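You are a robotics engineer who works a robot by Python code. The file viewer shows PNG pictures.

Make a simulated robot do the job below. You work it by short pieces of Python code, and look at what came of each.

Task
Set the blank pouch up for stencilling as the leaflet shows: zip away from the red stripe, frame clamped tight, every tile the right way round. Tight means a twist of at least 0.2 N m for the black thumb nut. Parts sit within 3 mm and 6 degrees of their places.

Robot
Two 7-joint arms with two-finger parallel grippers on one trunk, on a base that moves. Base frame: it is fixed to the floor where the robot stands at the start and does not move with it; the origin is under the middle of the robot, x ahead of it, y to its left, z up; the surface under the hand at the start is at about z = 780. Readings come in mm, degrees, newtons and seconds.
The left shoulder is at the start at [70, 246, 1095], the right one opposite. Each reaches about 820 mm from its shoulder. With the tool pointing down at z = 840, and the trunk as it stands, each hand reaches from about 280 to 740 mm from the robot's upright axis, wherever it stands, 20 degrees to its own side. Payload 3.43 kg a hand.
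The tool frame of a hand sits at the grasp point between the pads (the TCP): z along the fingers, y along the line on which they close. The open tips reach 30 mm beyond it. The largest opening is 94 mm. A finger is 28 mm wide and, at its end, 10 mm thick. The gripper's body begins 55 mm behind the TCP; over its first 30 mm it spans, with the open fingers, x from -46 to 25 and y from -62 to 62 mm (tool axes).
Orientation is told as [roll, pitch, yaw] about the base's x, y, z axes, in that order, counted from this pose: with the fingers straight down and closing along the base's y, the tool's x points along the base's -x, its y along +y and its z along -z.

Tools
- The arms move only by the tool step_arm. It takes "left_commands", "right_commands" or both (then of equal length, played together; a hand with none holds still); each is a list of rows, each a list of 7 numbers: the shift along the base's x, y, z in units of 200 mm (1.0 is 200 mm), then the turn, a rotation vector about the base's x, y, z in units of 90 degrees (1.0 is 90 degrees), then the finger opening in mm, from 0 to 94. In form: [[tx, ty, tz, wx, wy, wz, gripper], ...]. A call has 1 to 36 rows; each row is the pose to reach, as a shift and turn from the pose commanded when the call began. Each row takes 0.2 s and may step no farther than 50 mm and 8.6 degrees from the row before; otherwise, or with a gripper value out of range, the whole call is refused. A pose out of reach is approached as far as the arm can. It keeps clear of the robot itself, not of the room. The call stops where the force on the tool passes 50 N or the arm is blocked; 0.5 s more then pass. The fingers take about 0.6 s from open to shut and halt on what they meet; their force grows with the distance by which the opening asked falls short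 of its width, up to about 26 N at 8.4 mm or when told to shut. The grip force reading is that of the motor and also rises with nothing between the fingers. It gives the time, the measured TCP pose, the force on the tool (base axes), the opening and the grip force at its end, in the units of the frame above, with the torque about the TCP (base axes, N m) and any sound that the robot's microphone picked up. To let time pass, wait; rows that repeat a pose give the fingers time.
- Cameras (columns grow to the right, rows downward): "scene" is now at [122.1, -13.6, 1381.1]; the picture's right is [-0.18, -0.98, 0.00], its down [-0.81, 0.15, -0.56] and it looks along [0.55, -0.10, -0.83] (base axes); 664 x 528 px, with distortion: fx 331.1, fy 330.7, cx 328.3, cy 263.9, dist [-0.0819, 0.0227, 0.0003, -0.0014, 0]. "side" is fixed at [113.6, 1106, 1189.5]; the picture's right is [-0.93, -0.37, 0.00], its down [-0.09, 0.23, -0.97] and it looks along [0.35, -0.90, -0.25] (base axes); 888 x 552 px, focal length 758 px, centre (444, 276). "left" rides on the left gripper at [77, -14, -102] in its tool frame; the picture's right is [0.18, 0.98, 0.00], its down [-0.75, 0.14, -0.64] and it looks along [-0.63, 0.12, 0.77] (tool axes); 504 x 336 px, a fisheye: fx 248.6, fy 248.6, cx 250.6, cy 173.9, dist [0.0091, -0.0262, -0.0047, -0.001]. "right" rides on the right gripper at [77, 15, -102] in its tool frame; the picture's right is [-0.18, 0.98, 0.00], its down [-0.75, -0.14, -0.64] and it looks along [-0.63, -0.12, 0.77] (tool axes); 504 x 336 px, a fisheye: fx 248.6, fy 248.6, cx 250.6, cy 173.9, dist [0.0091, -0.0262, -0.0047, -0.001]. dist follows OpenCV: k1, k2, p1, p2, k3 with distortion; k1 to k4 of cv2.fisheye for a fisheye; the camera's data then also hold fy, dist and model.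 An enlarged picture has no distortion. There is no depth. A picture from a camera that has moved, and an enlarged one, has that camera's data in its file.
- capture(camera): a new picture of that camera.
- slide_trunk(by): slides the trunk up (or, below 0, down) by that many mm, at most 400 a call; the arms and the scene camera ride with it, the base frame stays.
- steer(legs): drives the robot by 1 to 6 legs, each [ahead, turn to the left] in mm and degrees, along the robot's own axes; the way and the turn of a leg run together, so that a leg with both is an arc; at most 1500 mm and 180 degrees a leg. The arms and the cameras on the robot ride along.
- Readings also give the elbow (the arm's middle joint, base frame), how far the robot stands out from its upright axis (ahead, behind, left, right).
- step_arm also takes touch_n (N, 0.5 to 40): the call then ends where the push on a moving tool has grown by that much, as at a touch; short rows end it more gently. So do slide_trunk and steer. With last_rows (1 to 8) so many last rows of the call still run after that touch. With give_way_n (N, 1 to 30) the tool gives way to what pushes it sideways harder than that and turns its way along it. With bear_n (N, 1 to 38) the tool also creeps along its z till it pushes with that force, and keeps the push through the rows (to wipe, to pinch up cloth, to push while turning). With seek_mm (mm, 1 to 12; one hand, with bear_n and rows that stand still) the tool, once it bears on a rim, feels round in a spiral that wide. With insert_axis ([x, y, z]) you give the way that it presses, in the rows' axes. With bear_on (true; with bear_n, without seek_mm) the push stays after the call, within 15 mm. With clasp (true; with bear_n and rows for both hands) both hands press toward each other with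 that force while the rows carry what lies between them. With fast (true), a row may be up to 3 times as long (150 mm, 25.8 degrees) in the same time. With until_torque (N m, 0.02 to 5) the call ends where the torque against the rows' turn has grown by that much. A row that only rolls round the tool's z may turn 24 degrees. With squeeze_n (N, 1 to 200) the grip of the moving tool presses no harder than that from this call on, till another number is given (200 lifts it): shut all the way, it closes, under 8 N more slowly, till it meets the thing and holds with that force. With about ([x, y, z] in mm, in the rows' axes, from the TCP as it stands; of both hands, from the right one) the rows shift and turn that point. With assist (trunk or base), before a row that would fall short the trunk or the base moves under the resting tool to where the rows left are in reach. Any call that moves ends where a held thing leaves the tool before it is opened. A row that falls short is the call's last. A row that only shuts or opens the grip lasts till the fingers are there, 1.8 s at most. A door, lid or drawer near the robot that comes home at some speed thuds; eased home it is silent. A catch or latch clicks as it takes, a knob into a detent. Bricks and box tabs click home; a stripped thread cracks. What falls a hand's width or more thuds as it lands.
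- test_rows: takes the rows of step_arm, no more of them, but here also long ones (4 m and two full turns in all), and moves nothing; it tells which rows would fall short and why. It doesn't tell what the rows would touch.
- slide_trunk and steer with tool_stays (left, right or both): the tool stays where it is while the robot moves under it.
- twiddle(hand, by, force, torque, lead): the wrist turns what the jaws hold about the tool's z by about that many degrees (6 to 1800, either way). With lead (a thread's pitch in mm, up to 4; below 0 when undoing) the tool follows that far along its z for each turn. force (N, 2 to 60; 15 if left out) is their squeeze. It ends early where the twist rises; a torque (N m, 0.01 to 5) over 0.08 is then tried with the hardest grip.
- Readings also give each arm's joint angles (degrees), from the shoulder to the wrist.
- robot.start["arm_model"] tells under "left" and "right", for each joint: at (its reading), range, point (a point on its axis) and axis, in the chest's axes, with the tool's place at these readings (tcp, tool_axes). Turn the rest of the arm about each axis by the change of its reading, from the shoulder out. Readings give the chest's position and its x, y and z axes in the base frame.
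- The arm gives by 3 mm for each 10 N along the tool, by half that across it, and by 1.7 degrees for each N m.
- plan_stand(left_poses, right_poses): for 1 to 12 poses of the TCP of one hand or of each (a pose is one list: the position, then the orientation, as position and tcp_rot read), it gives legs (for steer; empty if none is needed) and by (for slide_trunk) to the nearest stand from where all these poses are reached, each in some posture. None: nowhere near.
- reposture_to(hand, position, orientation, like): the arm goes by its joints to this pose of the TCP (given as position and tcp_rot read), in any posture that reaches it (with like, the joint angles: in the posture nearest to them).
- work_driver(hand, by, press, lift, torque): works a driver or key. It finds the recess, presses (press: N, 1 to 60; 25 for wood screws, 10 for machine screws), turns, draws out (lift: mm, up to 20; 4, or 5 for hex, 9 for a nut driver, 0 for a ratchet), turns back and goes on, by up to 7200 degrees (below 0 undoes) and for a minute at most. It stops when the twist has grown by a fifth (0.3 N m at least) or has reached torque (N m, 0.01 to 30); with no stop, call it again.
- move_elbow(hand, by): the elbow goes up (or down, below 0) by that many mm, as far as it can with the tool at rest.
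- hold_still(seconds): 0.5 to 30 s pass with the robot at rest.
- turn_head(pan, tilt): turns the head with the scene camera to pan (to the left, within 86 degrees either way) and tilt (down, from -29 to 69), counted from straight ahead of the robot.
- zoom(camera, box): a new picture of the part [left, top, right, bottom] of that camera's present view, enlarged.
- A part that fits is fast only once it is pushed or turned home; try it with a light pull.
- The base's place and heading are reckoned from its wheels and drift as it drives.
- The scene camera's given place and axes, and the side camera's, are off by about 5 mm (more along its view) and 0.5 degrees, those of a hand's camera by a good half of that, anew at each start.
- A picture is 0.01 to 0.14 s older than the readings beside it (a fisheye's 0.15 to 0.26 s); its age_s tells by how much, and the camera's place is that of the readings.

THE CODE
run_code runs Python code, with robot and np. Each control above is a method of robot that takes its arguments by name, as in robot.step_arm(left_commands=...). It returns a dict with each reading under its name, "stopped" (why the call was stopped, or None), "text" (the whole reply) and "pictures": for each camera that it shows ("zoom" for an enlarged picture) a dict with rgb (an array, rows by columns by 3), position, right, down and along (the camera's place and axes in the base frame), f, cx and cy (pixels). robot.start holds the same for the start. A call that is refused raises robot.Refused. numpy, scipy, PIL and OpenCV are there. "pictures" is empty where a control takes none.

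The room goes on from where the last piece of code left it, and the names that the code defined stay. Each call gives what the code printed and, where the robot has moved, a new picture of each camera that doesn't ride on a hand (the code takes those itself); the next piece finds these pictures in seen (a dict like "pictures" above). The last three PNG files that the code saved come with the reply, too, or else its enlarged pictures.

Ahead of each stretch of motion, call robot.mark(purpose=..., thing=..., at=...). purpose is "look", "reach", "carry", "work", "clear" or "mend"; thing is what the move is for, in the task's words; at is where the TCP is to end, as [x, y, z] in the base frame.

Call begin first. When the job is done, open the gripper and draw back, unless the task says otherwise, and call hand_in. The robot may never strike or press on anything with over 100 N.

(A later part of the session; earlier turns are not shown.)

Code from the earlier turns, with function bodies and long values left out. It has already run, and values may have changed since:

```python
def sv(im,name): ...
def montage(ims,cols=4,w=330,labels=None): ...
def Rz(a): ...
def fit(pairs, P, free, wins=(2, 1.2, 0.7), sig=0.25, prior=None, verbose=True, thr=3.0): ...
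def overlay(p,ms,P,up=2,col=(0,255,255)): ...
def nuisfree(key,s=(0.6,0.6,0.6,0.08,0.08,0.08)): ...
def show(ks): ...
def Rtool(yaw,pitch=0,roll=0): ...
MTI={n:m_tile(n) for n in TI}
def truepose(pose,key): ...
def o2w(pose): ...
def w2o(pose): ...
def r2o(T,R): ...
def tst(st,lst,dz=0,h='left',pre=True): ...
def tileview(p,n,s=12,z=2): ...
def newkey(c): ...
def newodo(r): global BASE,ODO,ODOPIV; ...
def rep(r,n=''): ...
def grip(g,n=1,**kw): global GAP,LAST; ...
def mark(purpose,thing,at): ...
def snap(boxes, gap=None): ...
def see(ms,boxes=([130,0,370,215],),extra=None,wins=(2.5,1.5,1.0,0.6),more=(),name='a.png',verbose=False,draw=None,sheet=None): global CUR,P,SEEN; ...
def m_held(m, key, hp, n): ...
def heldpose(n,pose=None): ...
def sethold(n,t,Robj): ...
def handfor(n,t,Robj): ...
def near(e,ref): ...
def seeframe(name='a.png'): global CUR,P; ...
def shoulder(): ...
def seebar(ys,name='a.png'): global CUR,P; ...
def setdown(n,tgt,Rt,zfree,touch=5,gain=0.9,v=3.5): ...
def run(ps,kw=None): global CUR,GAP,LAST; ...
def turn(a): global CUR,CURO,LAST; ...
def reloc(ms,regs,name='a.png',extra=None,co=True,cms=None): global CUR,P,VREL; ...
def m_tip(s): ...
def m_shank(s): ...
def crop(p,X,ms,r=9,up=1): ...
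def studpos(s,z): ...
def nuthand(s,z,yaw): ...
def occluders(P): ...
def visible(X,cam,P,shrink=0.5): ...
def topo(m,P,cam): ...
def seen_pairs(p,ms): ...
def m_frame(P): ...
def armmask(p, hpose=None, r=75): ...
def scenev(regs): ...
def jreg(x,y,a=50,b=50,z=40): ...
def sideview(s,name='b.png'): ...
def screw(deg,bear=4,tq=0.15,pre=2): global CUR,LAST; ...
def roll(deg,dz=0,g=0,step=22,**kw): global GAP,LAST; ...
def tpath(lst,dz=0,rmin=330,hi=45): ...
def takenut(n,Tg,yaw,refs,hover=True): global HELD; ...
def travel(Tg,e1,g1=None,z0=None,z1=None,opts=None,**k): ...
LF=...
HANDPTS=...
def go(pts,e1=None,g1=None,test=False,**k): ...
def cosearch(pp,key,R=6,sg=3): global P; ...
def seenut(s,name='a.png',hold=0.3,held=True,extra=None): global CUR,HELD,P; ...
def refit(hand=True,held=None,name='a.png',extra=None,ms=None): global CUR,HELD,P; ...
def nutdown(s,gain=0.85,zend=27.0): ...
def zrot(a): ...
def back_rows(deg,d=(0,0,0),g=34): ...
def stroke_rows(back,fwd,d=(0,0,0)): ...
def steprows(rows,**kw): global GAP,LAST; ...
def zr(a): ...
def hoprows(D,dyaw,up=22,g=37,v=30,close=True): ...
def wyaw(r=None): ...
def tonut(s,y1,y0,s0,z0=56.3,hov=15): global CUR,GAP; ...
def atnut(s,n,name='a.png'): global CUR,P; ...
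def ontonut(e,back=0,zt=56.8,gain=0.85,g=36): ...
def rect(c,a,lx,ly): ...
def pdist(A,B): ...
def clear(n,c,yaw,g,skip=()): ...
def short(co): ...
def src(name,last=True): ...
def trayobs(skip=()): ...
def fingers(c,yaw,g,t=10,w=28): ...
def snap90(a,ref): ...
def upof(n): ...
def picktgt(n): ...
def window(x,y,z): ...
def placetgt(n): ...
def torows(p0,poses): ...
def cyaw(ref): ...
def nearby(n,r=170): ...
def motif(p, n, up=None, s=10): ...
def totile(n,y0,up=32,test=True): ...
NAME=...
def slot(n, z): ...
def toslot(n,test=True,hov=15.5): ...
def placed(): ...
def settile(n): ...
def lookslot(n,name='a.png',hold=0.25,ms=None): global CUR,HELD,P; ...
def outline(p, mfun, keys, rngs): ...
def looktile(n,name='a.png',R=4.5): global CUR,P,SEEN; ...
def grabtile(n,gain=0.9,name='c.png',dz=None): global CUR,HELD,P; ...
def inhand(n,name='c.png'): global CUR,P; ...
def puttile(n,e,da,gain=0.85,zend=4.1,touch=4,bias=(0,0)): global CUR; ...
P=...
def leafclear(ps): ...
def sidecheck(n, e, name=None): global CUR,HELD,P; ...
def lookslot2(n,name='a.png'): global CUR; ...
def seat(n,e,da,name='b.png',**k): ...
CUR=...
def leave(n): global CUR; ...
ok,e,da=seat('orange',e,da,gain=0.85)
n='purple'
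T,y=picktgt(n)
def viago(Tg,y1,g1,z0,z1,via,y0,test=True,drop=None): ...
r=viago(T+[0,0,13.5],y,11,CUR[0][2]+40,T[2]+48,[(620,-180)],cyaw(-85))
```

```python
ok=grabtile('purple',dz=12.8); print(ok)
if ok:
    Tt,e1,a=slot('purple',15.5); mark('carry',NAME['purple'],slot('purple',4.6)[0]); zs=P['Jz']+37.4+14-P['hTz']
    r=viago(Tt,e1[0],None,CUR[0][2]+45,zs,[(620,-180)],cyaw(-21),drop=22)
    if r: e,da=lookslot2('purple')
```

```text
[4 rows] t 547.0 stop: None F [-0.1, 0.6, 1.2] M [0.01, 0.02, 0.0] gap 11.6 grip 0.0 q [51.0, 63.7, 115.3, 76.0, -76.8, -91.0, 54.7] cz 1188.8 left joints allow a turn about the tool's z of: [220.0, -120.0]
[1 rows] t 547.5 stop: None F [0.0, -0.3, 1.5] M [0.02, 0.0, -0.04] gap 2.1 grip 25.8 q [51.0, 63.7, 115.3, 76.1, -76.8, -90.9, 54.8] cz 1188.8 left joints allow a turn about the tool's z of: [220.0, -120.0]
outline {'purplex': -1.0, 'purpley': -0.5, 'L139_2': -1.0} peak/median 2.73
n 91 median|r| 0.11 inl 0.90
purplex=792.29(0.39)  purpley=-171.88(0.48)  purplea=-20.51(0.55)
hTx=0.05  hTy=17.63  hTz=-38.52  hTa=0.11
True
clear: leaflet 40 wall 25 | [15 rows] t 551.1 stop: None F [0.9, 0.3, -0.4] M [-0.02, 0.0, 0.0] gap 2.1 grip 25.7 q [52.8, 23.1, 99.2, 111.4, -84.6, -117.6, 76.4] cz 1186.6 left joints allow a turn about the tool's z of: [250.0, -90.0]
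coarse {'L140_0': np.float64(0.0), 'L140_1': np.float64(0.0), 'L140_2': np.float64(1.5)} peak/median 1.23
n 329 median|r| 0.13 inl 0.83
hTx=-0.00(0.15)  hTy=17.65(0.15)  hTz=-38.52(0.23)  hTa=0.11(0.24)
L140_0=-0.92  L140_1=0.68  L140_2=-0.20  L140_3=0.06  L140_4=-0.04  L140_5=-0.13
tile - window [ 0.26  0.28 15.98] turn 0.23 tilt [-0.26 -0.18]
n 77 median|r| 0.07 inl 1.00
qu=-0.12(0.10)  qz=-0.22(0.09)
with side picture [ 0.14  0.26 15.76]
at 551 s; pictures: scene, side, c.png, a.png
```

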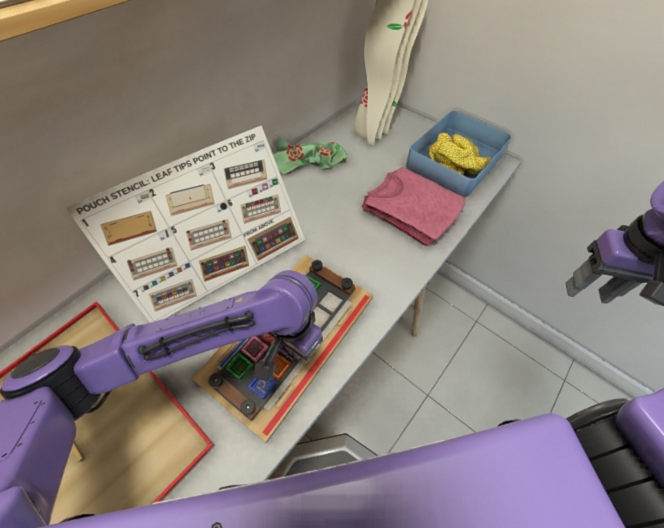

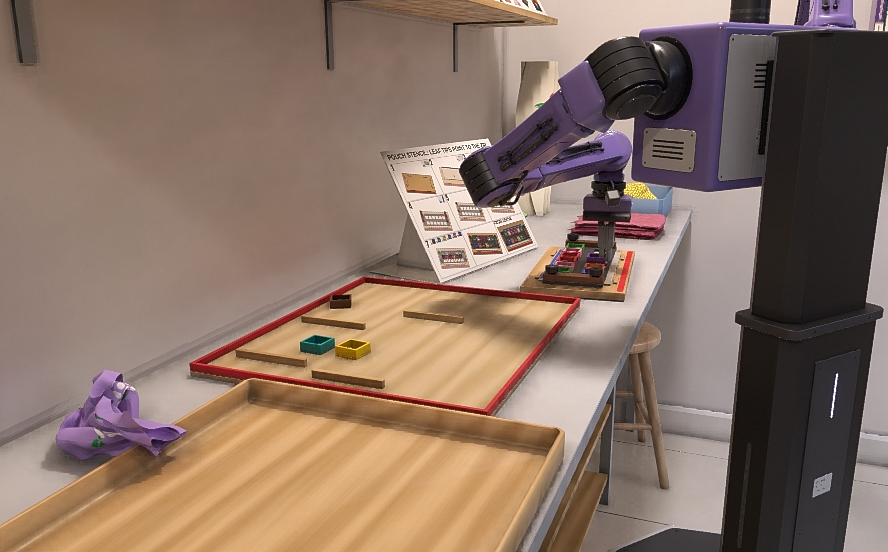

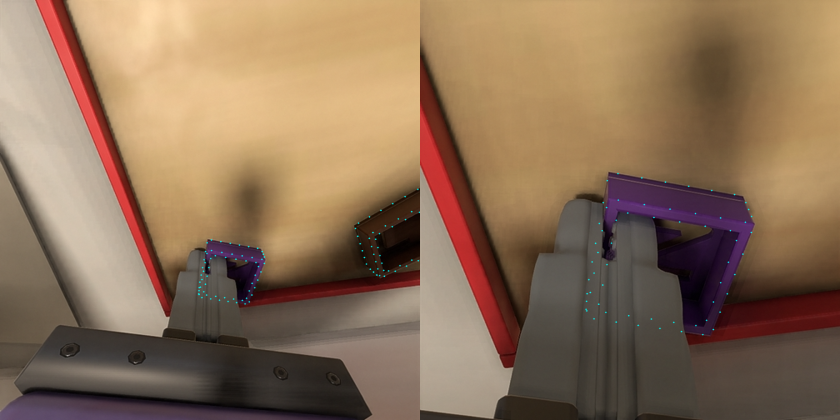

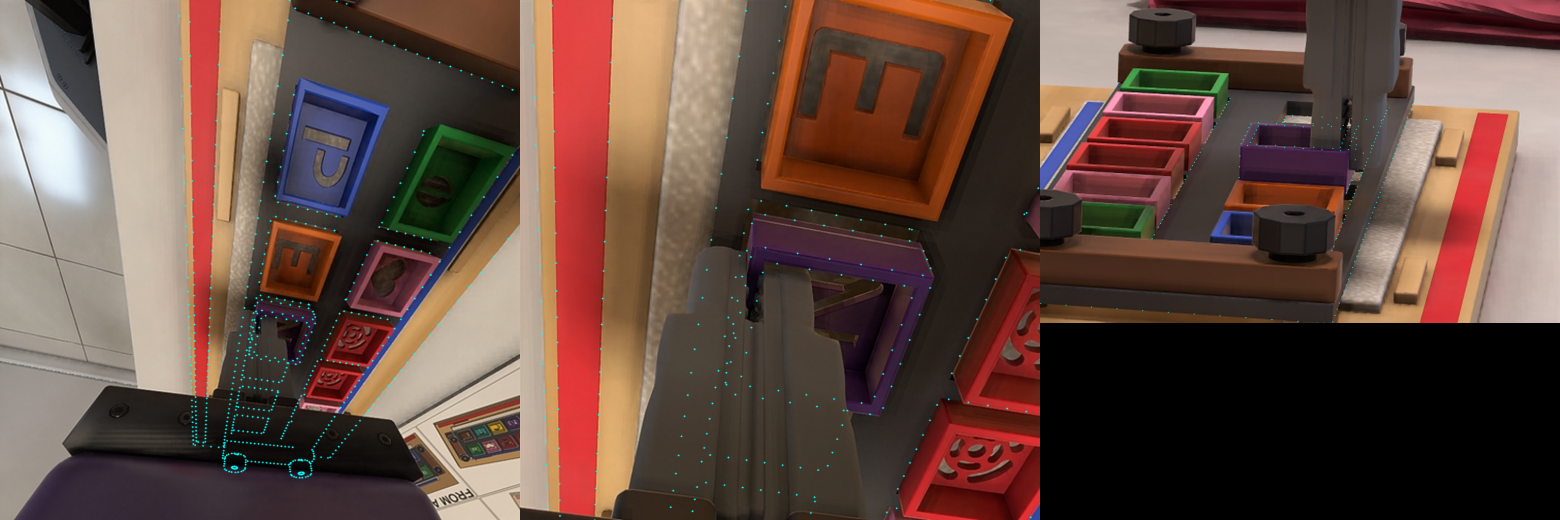

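```python
ok,e,da=seat('purple',e,da,gain=0.8)
if ok:
    leave('purple'); r=totile('yellow',-85,up=40)
    if r: looktile('yellow')
```

```text
shift [-0.15 -0.28  0.  ]
[7 rows] t 552.8 stop: None F [-0.5, -0.8, 1.3] M [0.01, -0.07, 0.0] gap 2.1 grip 26.1 q [51.9, 22.9, 98.5, 110.3, -86.6, -115.9, 75.0] cz 1186.6 left joints allow a turn about the tool's z of: [240.0, -90.0]
coarse {'L141_0': np.float64(0.75), 'L141_1': np.float64(-0.75), 'L141_2': np.float64(3.0)} peak/median 1.28
n 296 median|r| 0.13 inl 0.78
hTx=0.00(0.17)  hTy=17.68(0.16)  hTz=-38.51(0.23)  hTa=0.11(0.24)
L141_0=0.90  L141_1=-0.43  L141_2=1.42  L141_3=0.02  L141_4=-0.06  L141_5=0.13
tile - window [ 0.51 -0.42  5.84] turn 0.3 tilt [-0.17 -0.17]
n 25 median|r| 0.05 inl 1.00
qu=-0.03(0.19)  qz=-0.24(0.13)
with side picture [ 0.47 -0.43  5.6 ]
seated True
[1 rows] t 553.4 stop: None F [-0.4, 0.0, 0.8] M [0.04, 0.02, 0.01] gap 9.9 grip 0.1 q [52.1, 22.9, 98.3, 110.2, -86.6, -115.8, 74.8] cz 1186.6 left joints allow a turn about the tool's z of: [240.0, -90.0]
clear: leaflet 79 wall 133 | [19 rows] t 557.8 stop: None F [-0.3, 0.1, 0.1] M [-0.03, -0.01, -0.02] gap 47.0 grip 0.1 q [46.5, 118.1, 85.0, 99.8, -58.9, -52.2, -162.6] cz 1186.4 left joints allow a turn about the tool's z of: [10.0, -360.0]
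outline {'L142_0': -0.5, 'L142_1': 1.5, 'L142_2': -1.5} peak/median 2.47
n 156 median|r| 0.07 inl 0.90
yellowx=640.05(0.24)  yellowy=156.78(0.26)  yellowa=-7.44(0.40)
L142_0=-0.80  L142_1=2.37  L142_2=-0.09  L142_3=0.00  L142_4=0.01  L142_5=0.03
tcp-target [-0.37  1.02 12.83] yaw -0.28 [-0.31  0.05] clear (np.float64(26.2), 'teal')
at 558 s; pictures: scene, side, b.png, a.png
```

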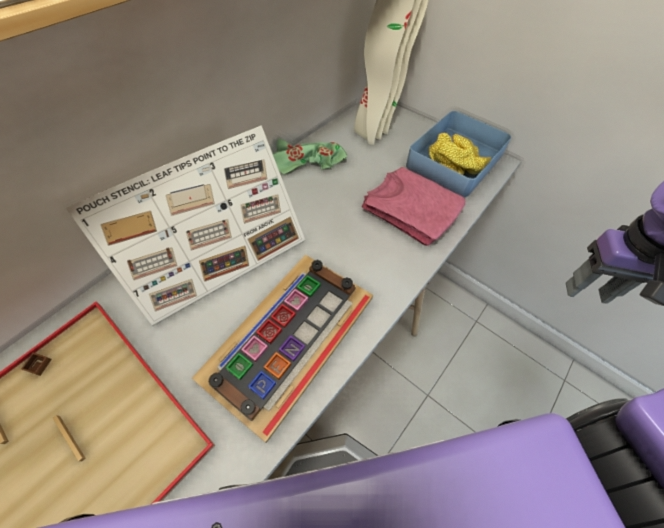

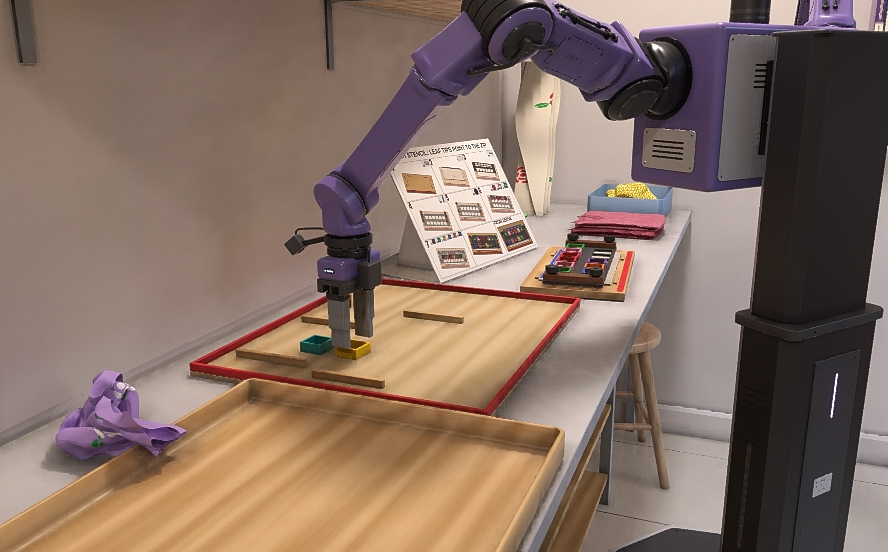

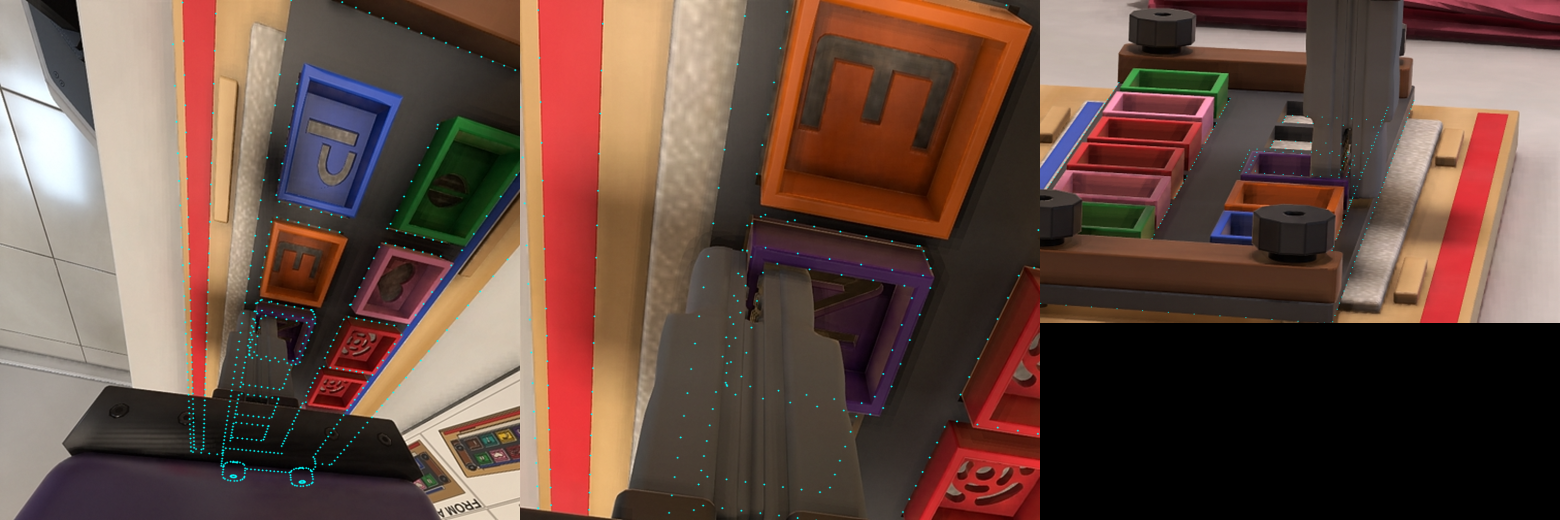

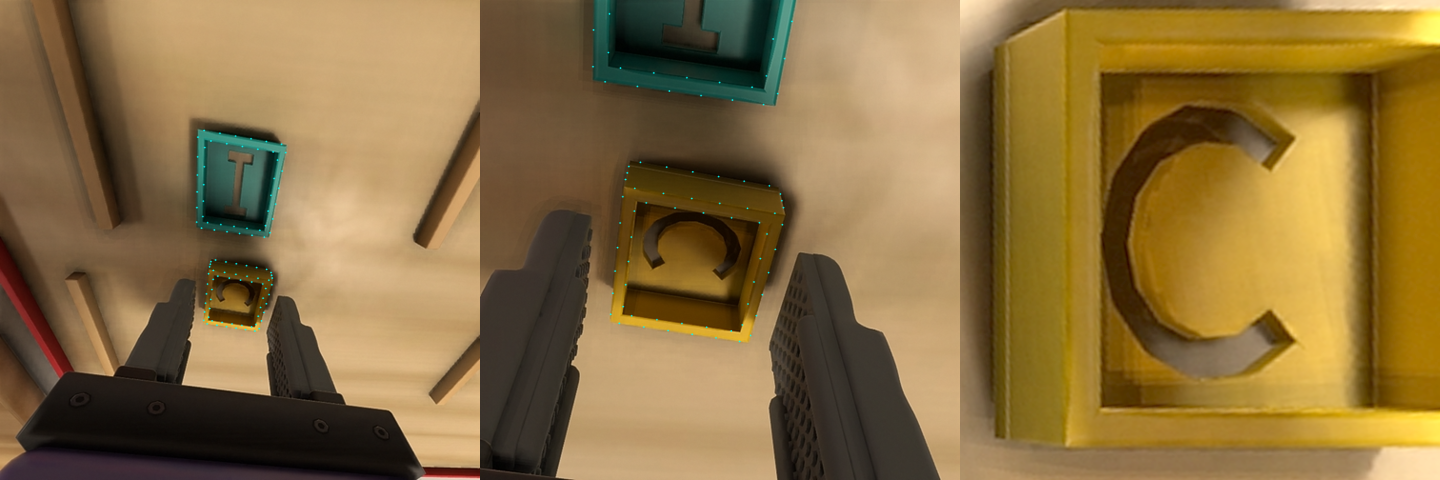

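```python
V,key,hp,full=snap([[200,10,305,135]]); P[key+'_0'],P[key+'_1'],P[key+'_2']=w2o(CUR)[0]-hp[0]; sv(motif(V[0],'teal'),'b.png')
ok=grabtile('yellow',dz=12.8,name=None); print(ok)
if ok:
    r=toslot('yellow')
    if r: e,da=lookslot2('yellow')
```

```text
[4 rows] t 559.1 stop: None F [0.1, 0.2, -0.9] M [-0.01, -0.02, -0.02] gap 47.0 grip 0.0 q [46.6, 116.5, 83.3, 99.1, -60.5, -49.2, -162.3] cz 1186.4 left joints allow a turn about the tool's z of: [10.0, -360.0]
[1 rows] t 560.2 stop: None F [0.5, 0.1, -0.2] M [0.0, -0.01, -0.04] gap 36.9 grip 26.2 q [46.6, 116.6, 83.4, 99.1, -60.4, -49.3, -162.3] cz 1186.4 left joints allow a turn about the tool's z of: [10.0, -360.0]
outline {'yellowx': 1.0, 'yellowy': 0.0, 'L144_2': 0.0} peak/median 1.65
n 100 median|r| 0.06 inl 0.94
yellowx=640.12(0.28)  yellowy=156.58(0.34)  yellowa=-7.02(0.64)
hTx=-0.21  hTy=0.14  hTz=-38.20  hTa=-179.79
True
clear: leaflet 79 wall 134 | [20 rows] t 564.6 stop: None F [0.4, -0.7, 0.3] M [-0.01, -0.01, 0.02] gap 36.9 grip 26.6 q [55.0, 17.1, 101.0, 100.1, -84.4, -116.2, 69.3] cz 1186.4 left joints allow a turn about the tool's z of: [240.0, -100.0]
coarse {'L145_0': np.float64(0.75), 'L145_1': np.float64(0.75), 'L145_2': np.float64(3.0)} peak/median 1.26
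n 315 median|r| 0.12 inl 0.85
hTx=-0.25(0.15)  hTy=0.10(0.20)  hTz=-38.22(0.22)  hTa=-179.78(0.24)
L145_0=-0.48  L145_1=0.92  L145_2=2.72  L145_3=0.18  L145_4=-0.09  L145_5=-0.08
tile - window [ 0.35 -0.51 19.16] turn -0.52 tilt [-0.27  0.06]
n 75 median|r| 0.08 inl 1.00
qu=0.22(0.11)  qz=-3.03(0.09)
with side picture [ 0.56 -0.47 16.13]
at 565 s; pictures: scene, side, b.png, a.png
```

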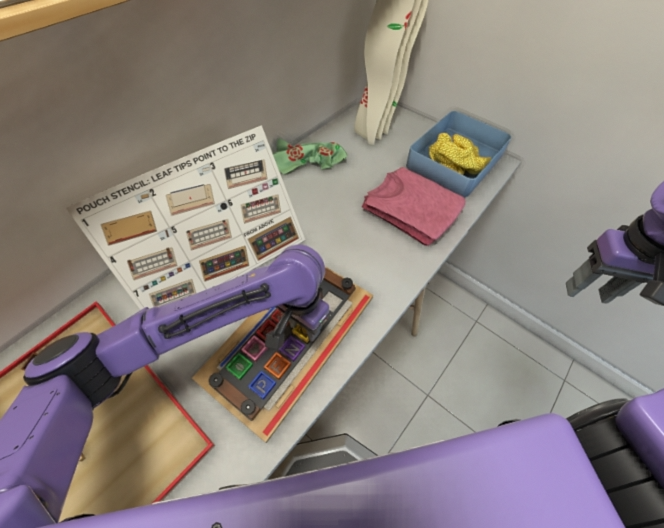

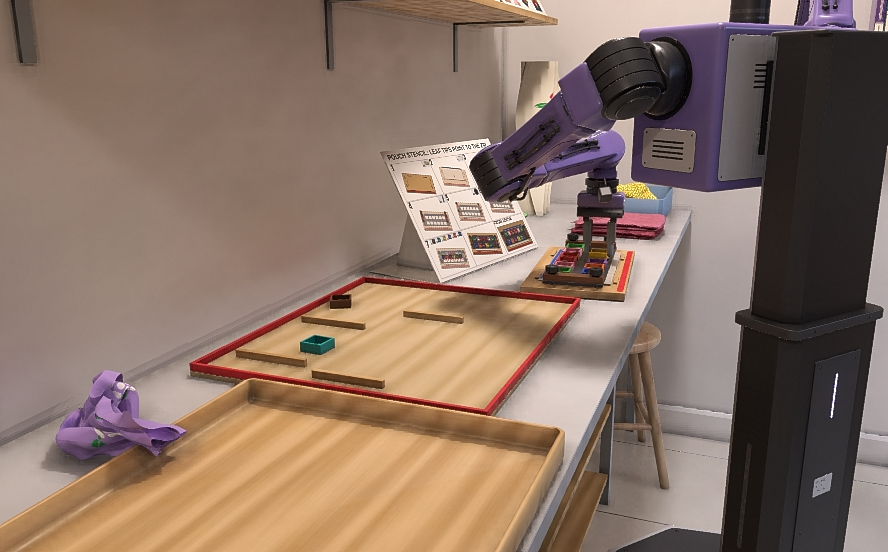

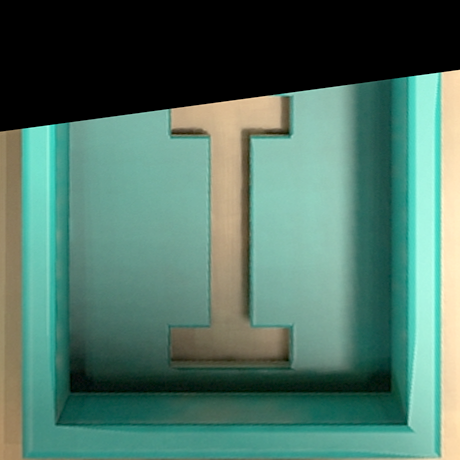

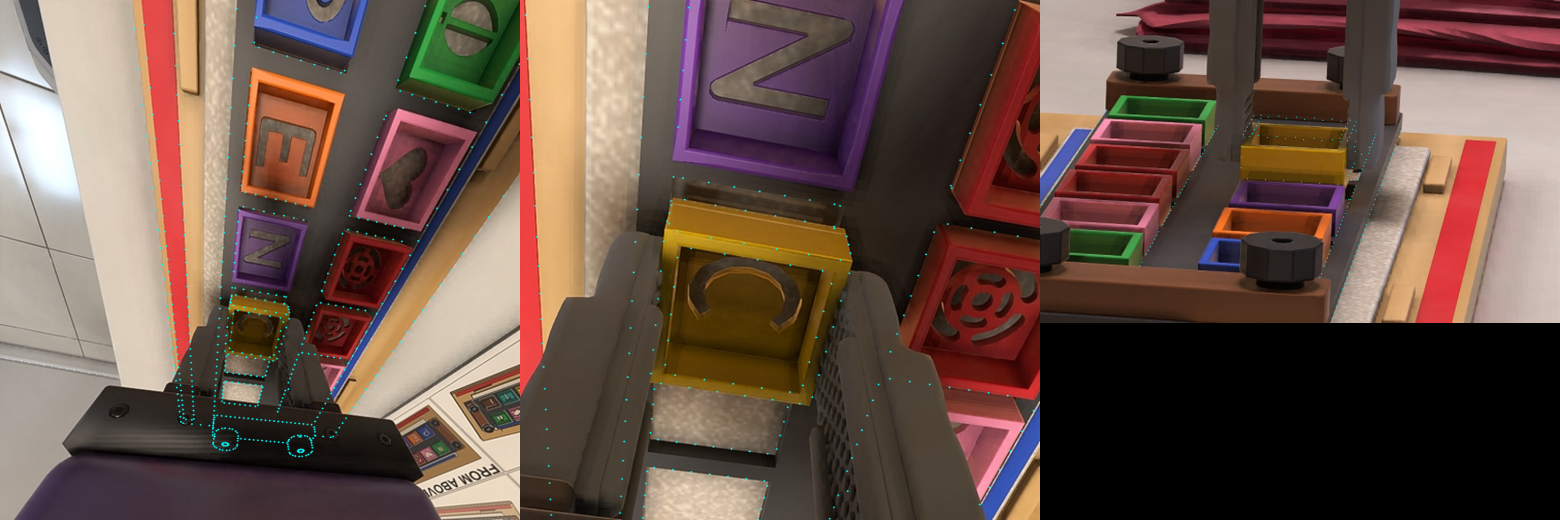

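```python
ok,e,da=seat('yellow',e,da,gain=0.85,bias=(-0.1,0))
if ok:
    leave('yellow'); r=totile('teal',-85,up=40)
    if r: looktile('teal')
```

```text
shift [-0.56  0.33  0.  ]
[7 rows] t 566.4 stop: None F [-0.4, 1.2, 3.2] M [0.07, -0.01, 0.0] gap 36.9 grip 26.2 q [54.3, 16.9, 100.3, 99.0, -86.2, -114.4, 68.4] cz 1186.5 left joints allow a turn about the tool's z of: [240.0, -100.0]
coarse {'L146_0': np.float64(0.75), 'L146_1': np.float64(0.0), 'L146_2': np.float64(1.5)} peak/median 1.26
n 277 median|r| 0.13 inl 0.81
hTx=-0.29(0.16)  hTy=0.13(0.19)  hTz=-38.25(0.22)  hTa=-179.79(0.24)
L146_0=0.86  L146_1=0.41  L146_2=0.85  L146_3=-0.06  L146_4=-0.13  L146_5=0.16
tile - window [ 0.53 -0.56  5.09] turn 0.03 tilt [-0.39 -0.02]
n 55 median|r| 0.12 inl 0.95
qu=-0.32(0.14)  qz=0.03(0.11)
with side picture [ 0.22 -0.61  5.12]
seated True
[1 rows] t 567.4 stop: None F [-0.6, 0.3, 0.0] M [-0.01, 0.01, 0.01] gap 44.6 grip 0.1 q [54.2, 16.8, 100.2, 98.8, -86.4, -114.3, 68.3] cz 1186.3 left joints allow a turn about the tool's z of: [240.0, -100.0]
clear: leaflet 74 wall 115 | [20 rows] t 571.8 stop: None F [-0.1, 0.7, -0.6] M [0.0, 0.0, 0.01] gap 47.4 grip 0.1 q [46.6, 109.1, 89.9, 86.5, -54.3, -58.8, -70.4] cz 1186.7 left joints allow a turn about the tool's z of: [100.0, -310.0]
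outline {'L147_0': 0.0, 'L147_1': 1.0, 'L147_2': 1.5} peak/median 3.25
n 111 median|r| 0.07 inl 0.86
tealx=701.07(1.20)  tealy=157.91(1.20)  teala=-4.64(0.42)
L147_0=-0.27  L147_1=0.74  L147_2=2.42  L147_3=-0.01  L147_4=-0.00  L147_5=0.00
tcp-target [ 0.05  0.83 14.93] yaw 0.22 [0.09 0.14] clear (np.float64(49.3), 'S3')
at 572 s; pictures: scene, side, b.png, a.png
```

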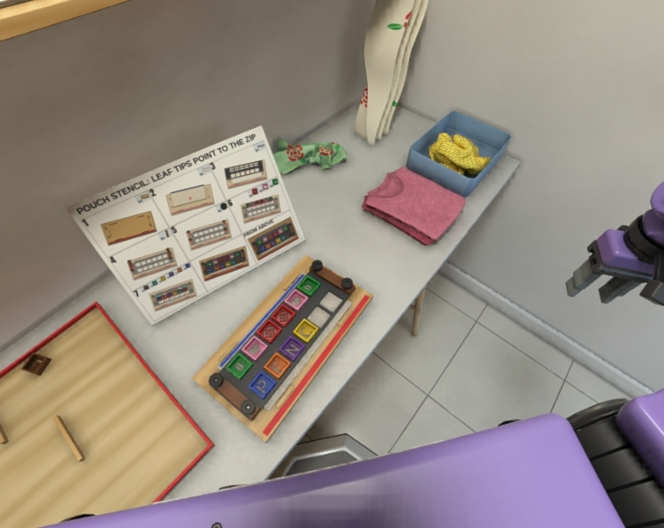

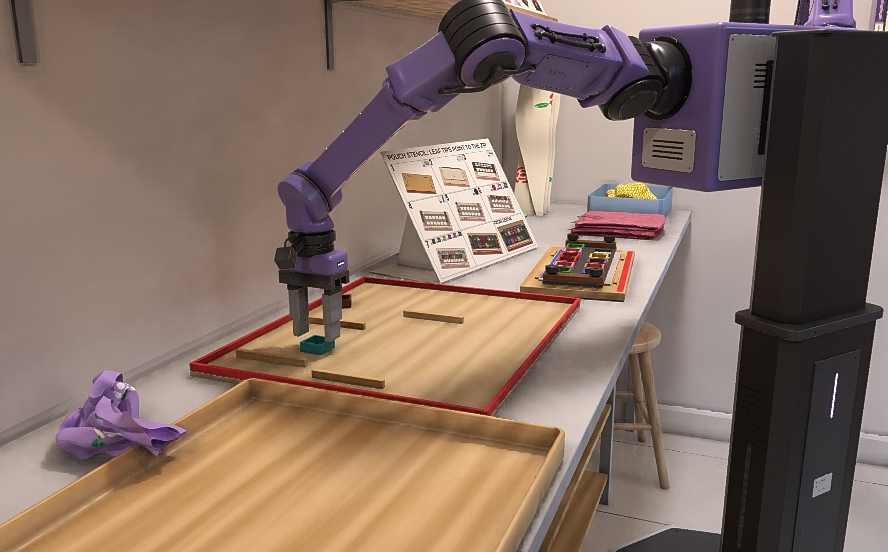

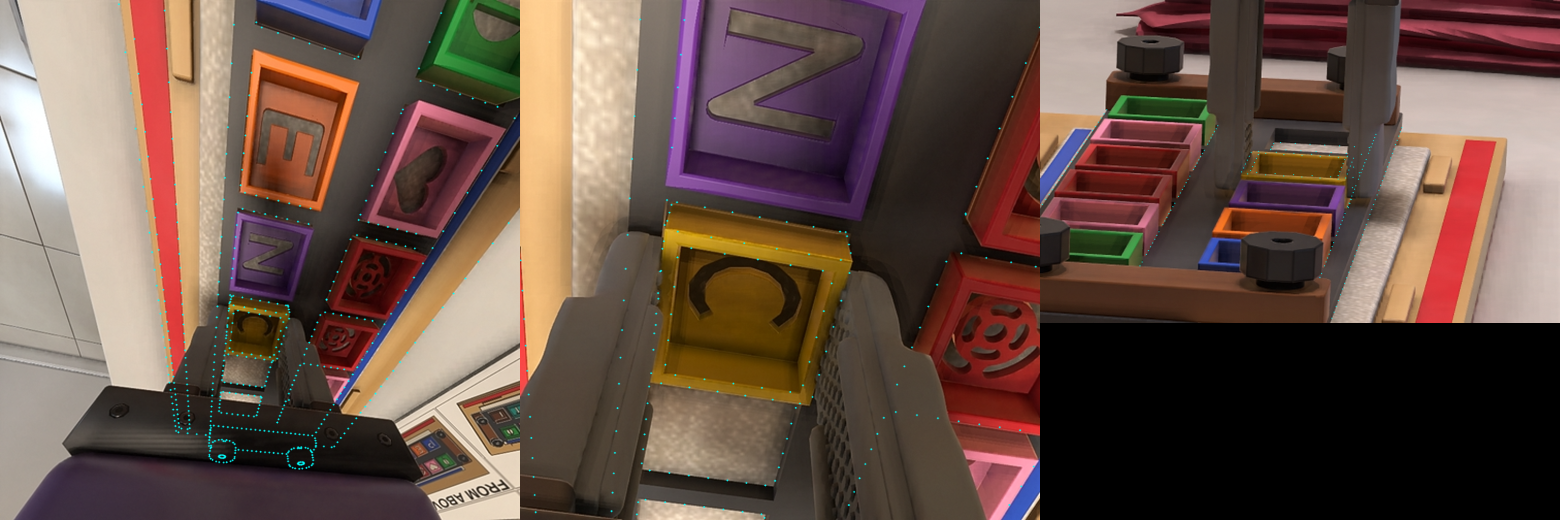

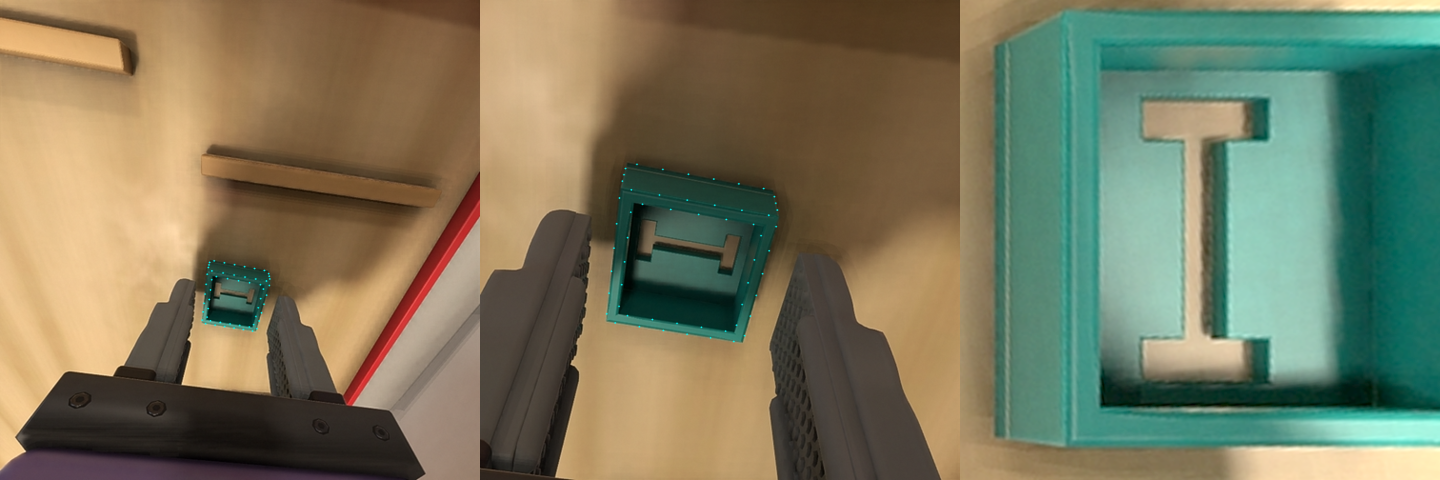

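```python
ok=grabtile('teal',dz=13.3,name=None); print(ok)
if ok:
    r=toslot('teal')
    if r: e,da=lookslot2('teal')
```

```text
[4 rows] t 573.1 stop: None F [-0.9, -0.6, -0.8] M [0.0, 0.04, 0.0] gap 47.4 grip 0.2 q [46.8, 107.2, 88.2, 84.8, -53.9, -57.4, -72.1] cz 1186.7 left joints allow a turn about the tool's z of: [100.0, -310.0]
[1 rows] t 573.7 stop: None F [-0.5, -0.2, 0.9] M [0.01, -0.03, -0.01] gap 36.9 grip 26.1 q [46.8, 107.2, 88.2, 84.7, -53.9, -57.4, -72.1] cz 1186.7 left joints allow a turn about the tool's z of: [100.0, -310.0]
outline {'tealx': -0.5, 'tealy': -0.5, 'L148_2': 0.0} peak/median 2.45
n 55 median|r| 0.06 inl 0.85
tealx=700.98(1.05)  tealy=157.63(1.06)  teala=-5.07(0.63)
hTx=0.45  hTy=0.02  hTz=-37.62  hTa=89.79
True
clear: leaflet 76 wall 114 | [21 rows] t 578.3 stop: None F [0.2, -0.1, -0.2] M [0.01, 0.0, -0.02] gap 36.8 grip 25.3 q [55.4, 8.6, 103.3, 88.2, -85.7, -116.7, 66.1] cz 1186.5 left joints allow a turn about the tool's z of: [230.0, -110.0]
coarse {'L149_0': np.float64(0.0), 'L149_1': np.float64(-0.75), 'L149_2': np.float64(3.0)} peak/median 1.29
n 296 median|r| 0.13 inl 0.82
hTx=0.42(0.15)  hTy=0.01(0.19)  hTz=-37.62(0.22)  hTa=89.80(0.24)
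L149_0=0.35  L149_1=-1.08  L149_2=2.79  L149_3=0.00  L149_4=-0.09  L149_5=0.12
tile - window [-0.62 -0.38 19.31] turn 0.04 tilt [-0.18  0.16]
n 60 median|r| 0.07 inl 1.00
qu=-0.30(0.12)  qz=-2.89(0.10)
with side picture [-0.91 -0.43 16.42]
at 578 s; pictures: scene, side, a.png
```

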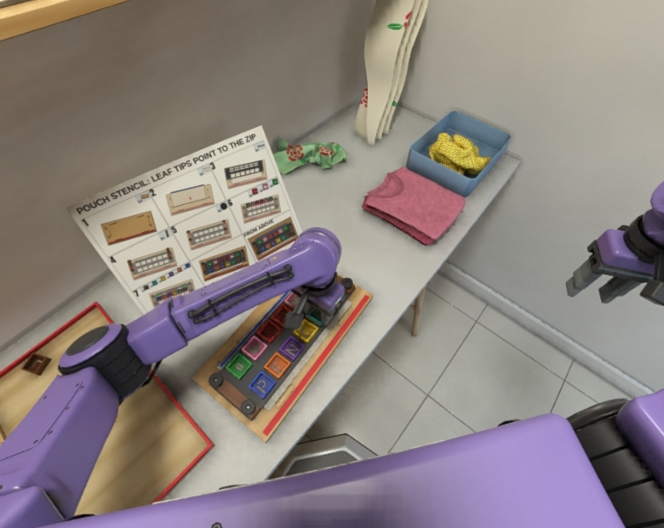

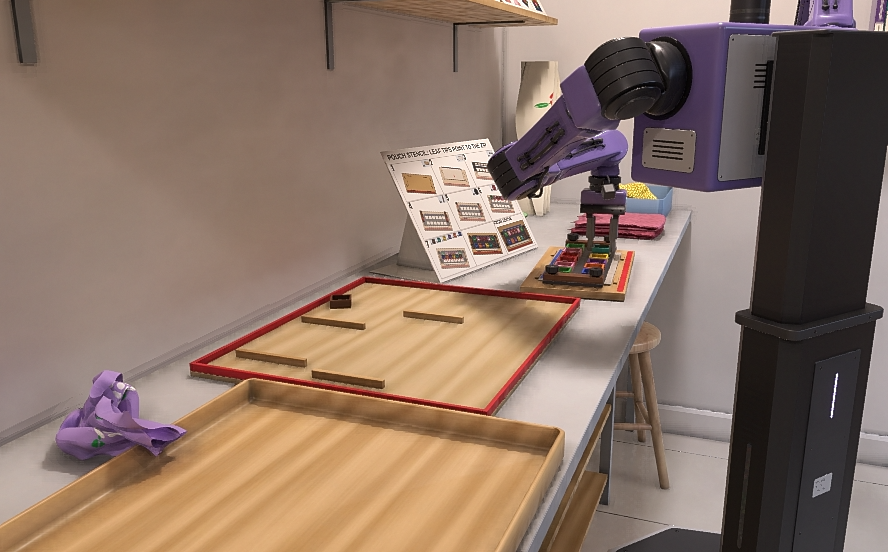

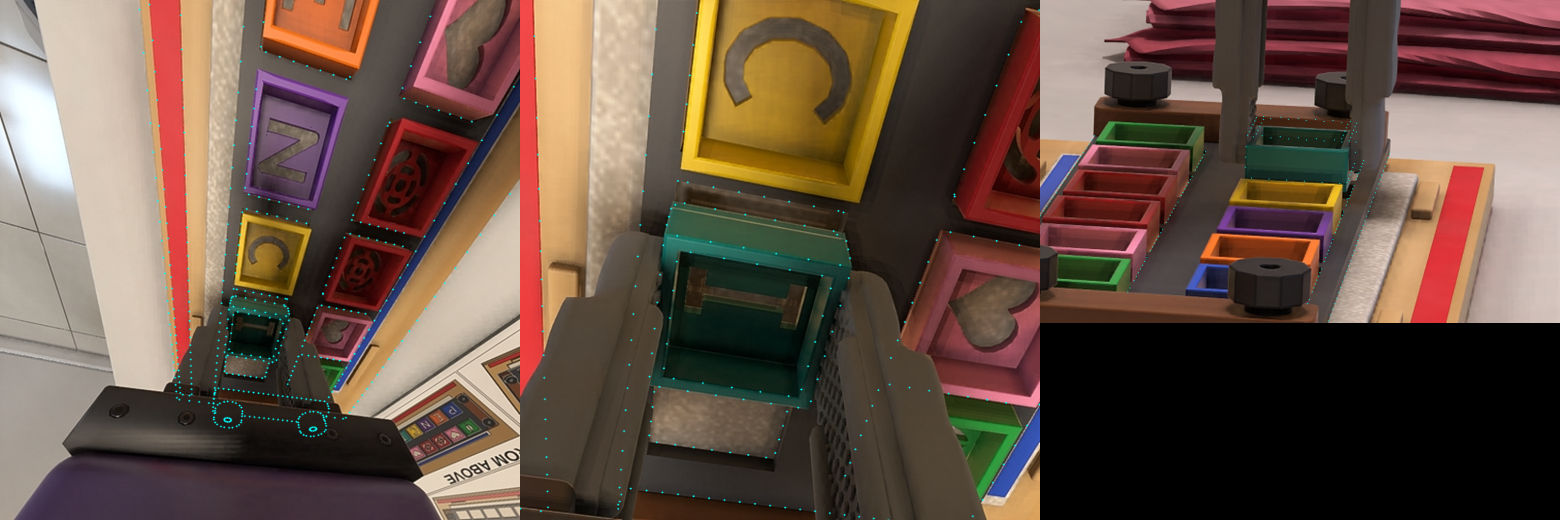

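```python
ok,e,da=seat('teal',e,da,gain=0.8,bias=(-0.1,0.1))
if ok:
    leave('teal'); n='brown'; T,y=picktgt(n); mark('reach',NAME[n],T)
    r=viago(T+[0,0,13.5],y,11,CUR[0][2]+40,T[2]+48,[(590,-215)],cyaw(-85))
    if r: looktile('brown')
```

```text
shift [0.68 0.4  0.  ]
[7 rows] t 580.3 stop: None F [-0.1, 1.1, 2.9] M [0.02, 0.01, -0.02] gap 36.8 grip 26.0 q [54.7, 8.6, 102.7, 87.0, -87.3, -114.7, 64.4] cz 1186.5 left joints allow a turn about the tool's z of: [230.0, -110.0]
coarse {'L150_0': np.float64(0.75), 'L150_1': np.float64(0.75), 'L150_2': np.float64(0.0)} peak/median 1.24
n 263 median|r| 0.12 inl 0.77
hTx=0.43(0.17)  hTy=0.03(0.19)  hTz=-37.61(0.22)  hTa=89.79(0.24)
L150_0=-0.17  L150_1=0.62  L150_2=0.12  L150_3=-0.10  L150_4=-0.08  L150_5=0.07
tile - window [0.85 0.22 4.48] turn 0.06 tilt [-0.16  0.11]
n 69 median|r| 0.05 inl 1.00
qu=-0.07(0.14)  qz=-0.11(0.08)
with side picture [0.79 0.21 4.37]
seated True
[1 rows] t 580.8 stop: None F [-0.4, 0.0, 0.8] M [0.02, -0.02, 0.02] gap 44.8 grip 0.1 q [54.7, 8.6, 102.6, 86.9, -87.5, -114.5, 64.8] cz 1186.4 left joints allow a turn about the tool's z of: [230.0, -110.0]
clear: leaflet 79 wall 34 | [17 rows] t 584.7 stop: None F [1.1, -0.2, -1.1] M [-0.02, 0.0, -0.02] gap 10.8 grip 0.1 q [35.1, 82.6, 124.4, 85.9, -71.0, -82.8, 0.8] cz 1189.3 left joints allow a turn about the tool's z of: [170.0, -170.0]
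outline {'L151_0': -2.5, 'L151_1': -2.0, 'L151_2': 0.0} peak/median 2.63
n 60 median|r| 0.14 inl 0.75
brownx=784.04(1.21)  browny=-60.67(1.21)  browna=27.09(0.67)
L151_0=-1.27  L151_1=-1.01  L151_2=0.54  L151_3=0.00  L151_4=0.00  L151_5=-0.00
tcp-target [-1.52 -1.38 13.75] yaw -0.16 [ 0.38 -0.36] clear (np.float64(30.1), 'far')
at 585 s; pictures: scene, side, b.png, a.png
```

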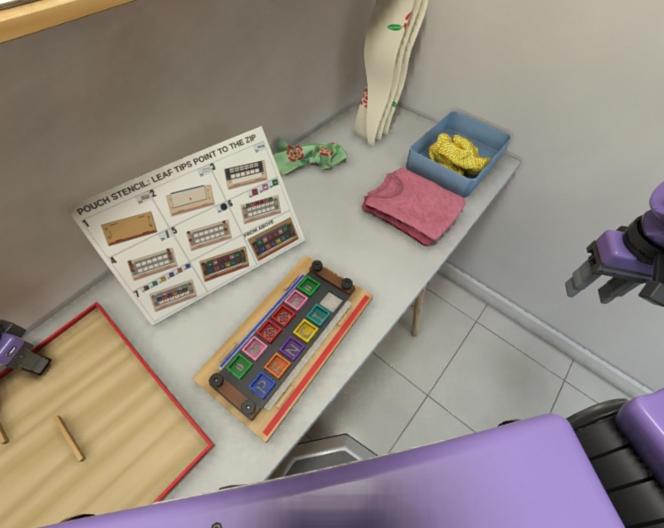

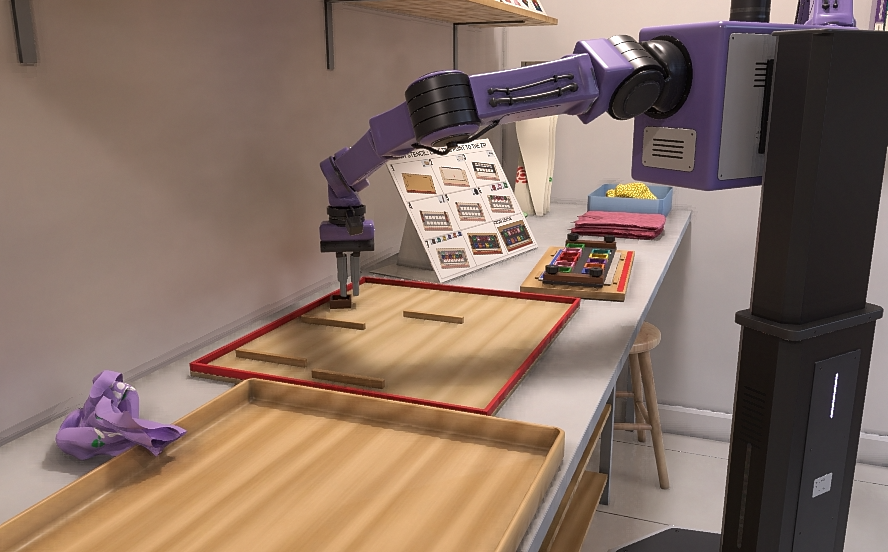

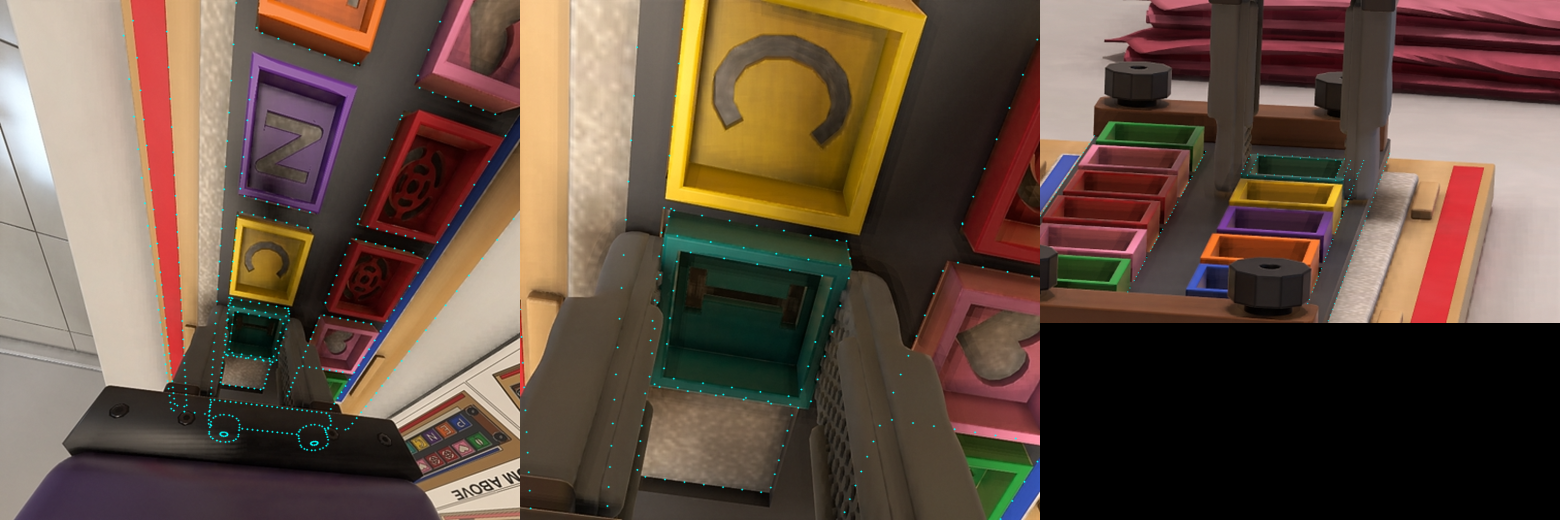

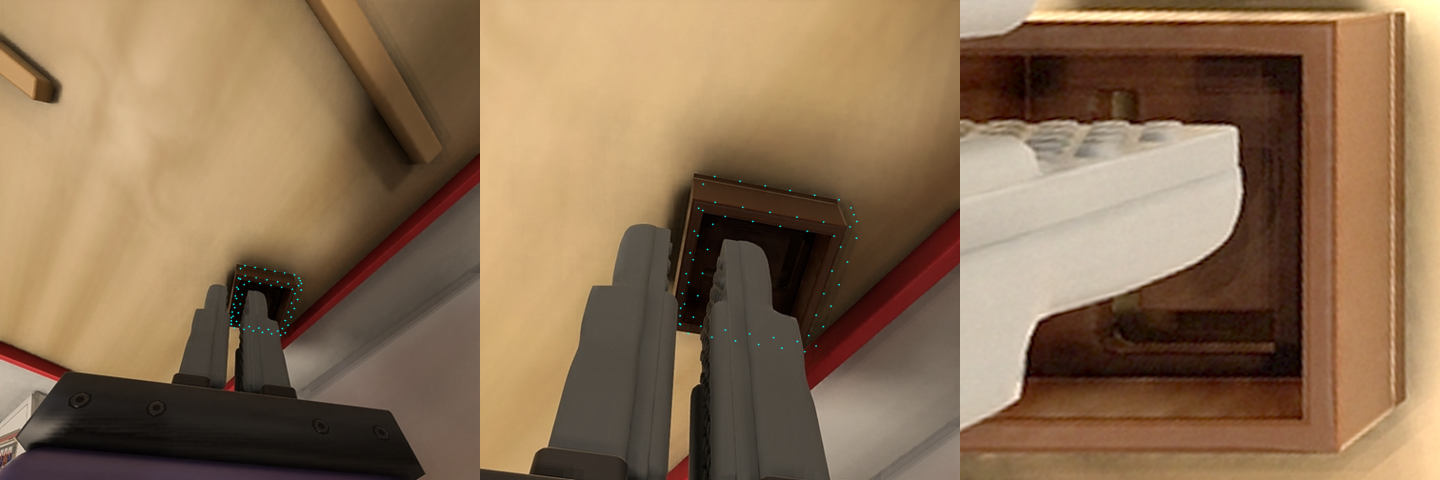

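```python
n='brown'; u=Rz(upof(n))@[1,0,0.]; P[n+'x']+=1.5*u[0]; P[n+'y']+=1.5*u[1]; CUR=(CUR[0]-1.5*u,CUR[1])
V,key,hp,full=snap([[170,50,340,200]])
for i,v in enumerate(w2o(CUR)[0]-hp[0]): P['%s_%d'%(key,i)]=v
nf=nuisfree(key,(2,2,2.5,.12,.12,.2)); P=fit([(V[0],MTI[n])],P,{**nf,n+'x':1.5,n+'y':1.5,n+'a':2},prior={k:0 for k in nf},wins=(1.0,0.8,0.5),verbose=1); show(list(nf))
CUR=o2w(truepose(hp,key)); T,y=picktgt(n); print('tcp-target',CUR[0]-T,round(cyaw(y)-y,2))
q=dict(V[0]); q['rgb']=(255*(q['rgb']/255.)**0.55).astype(np.uint8); sv(montage([overlay(q,[MTI[n]],P)],1,900),'a.png')
```

```text
n 35 median|r| 0.04 inl 0.97
brownx=782.80(1.21)  browny=-61.31(1.21)  browna=27.11(0.58)
L152_0=-0.16  L152_1=-0.09  L152_2=1.07  L152_3=0.00  L152_4=0.00  L152_5=-0.00
tcp-target [ 0.86  0.16 14.28] -0.17
at 585 s; pictures: a.png
```

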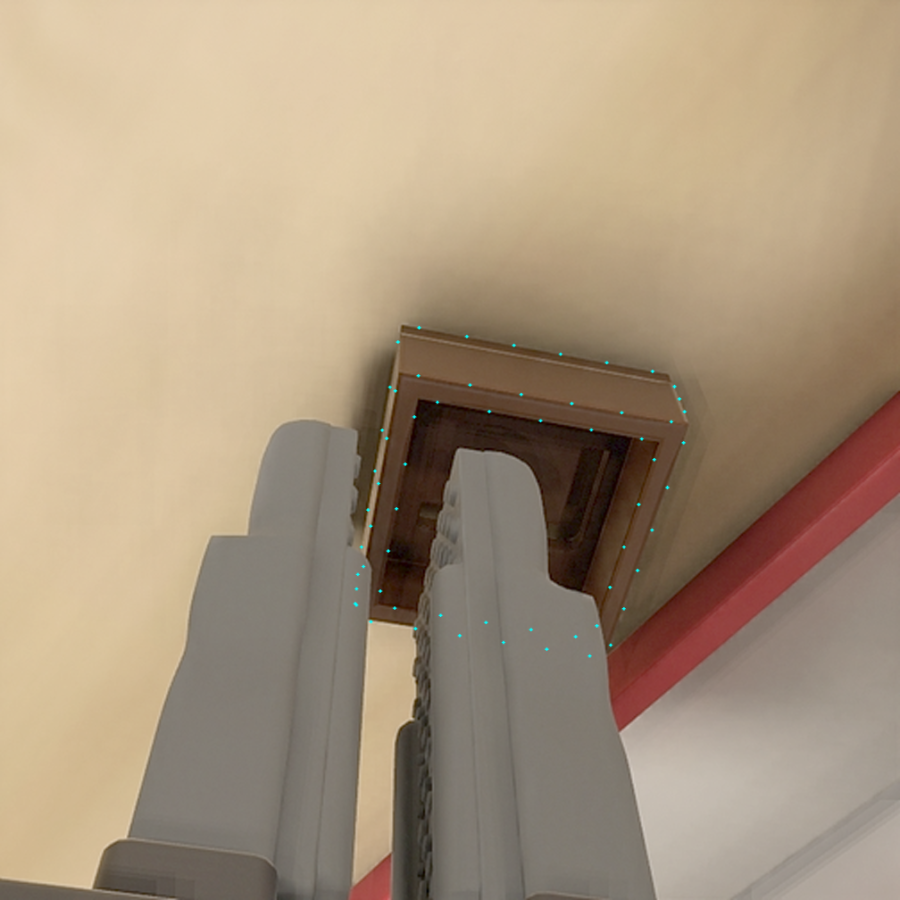

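```python
ok=grabtile('brown',dz=13.5); print(ok)
if ok and abs(P['hTy']-17.45)<0.7 and abs(P['hTx'])<2:
    Tt,e1,a=slot('brown',15.5); mark('carry',NAME['brown'],slot('brown',4.6)[0]); zs=P['Jz']+37.4+14-P['hTz']
    r=viago(Tt,e1[0],None,CUR[0][2]+45,zs,[(570,-230)],cyaw(-63),drop=22)
    if r: e,da=lookslot2('brown')
```

```text
[4 rows] t 585.9 stop: None F [-0.5, 0.4, 0.0] M [-0.01, -0.02, -0.01] gap 10.8 grip 0.0 q [34.6, 81.9, 123.1, 85.5, -73.1, -79.9, 0.8] cz 1189.1 left joints allow a turn about the tool's z of: [170.0, -170.0]
[1 rows] t 586.6 stop: None F [-0.4, -0.5, -0.4] M [0.01, 0.04, 0.02] gap 1.9 grip 25.9 q [34.6, 81.8, 123.1, 85.5, -73.2, -79.8, 0.8] cz 1189.1 left joints allow a turn about the tool's z of: [170.0, -170.0]
outline {'brownx': -2.0, 'browny': -1.5, 'L153_2': -1.0} peak/median 2.02
n 43 median|r| 0.07 inl 0.95
brownx=780.85(1.13)  browny=-63.57(1.06)  browna=27.09(0.65)
hTx=0.50  hTy=14.51  hTz=-37.00  hTa=89.61
True
at 587 s; pictures: scene, side, c.png
```

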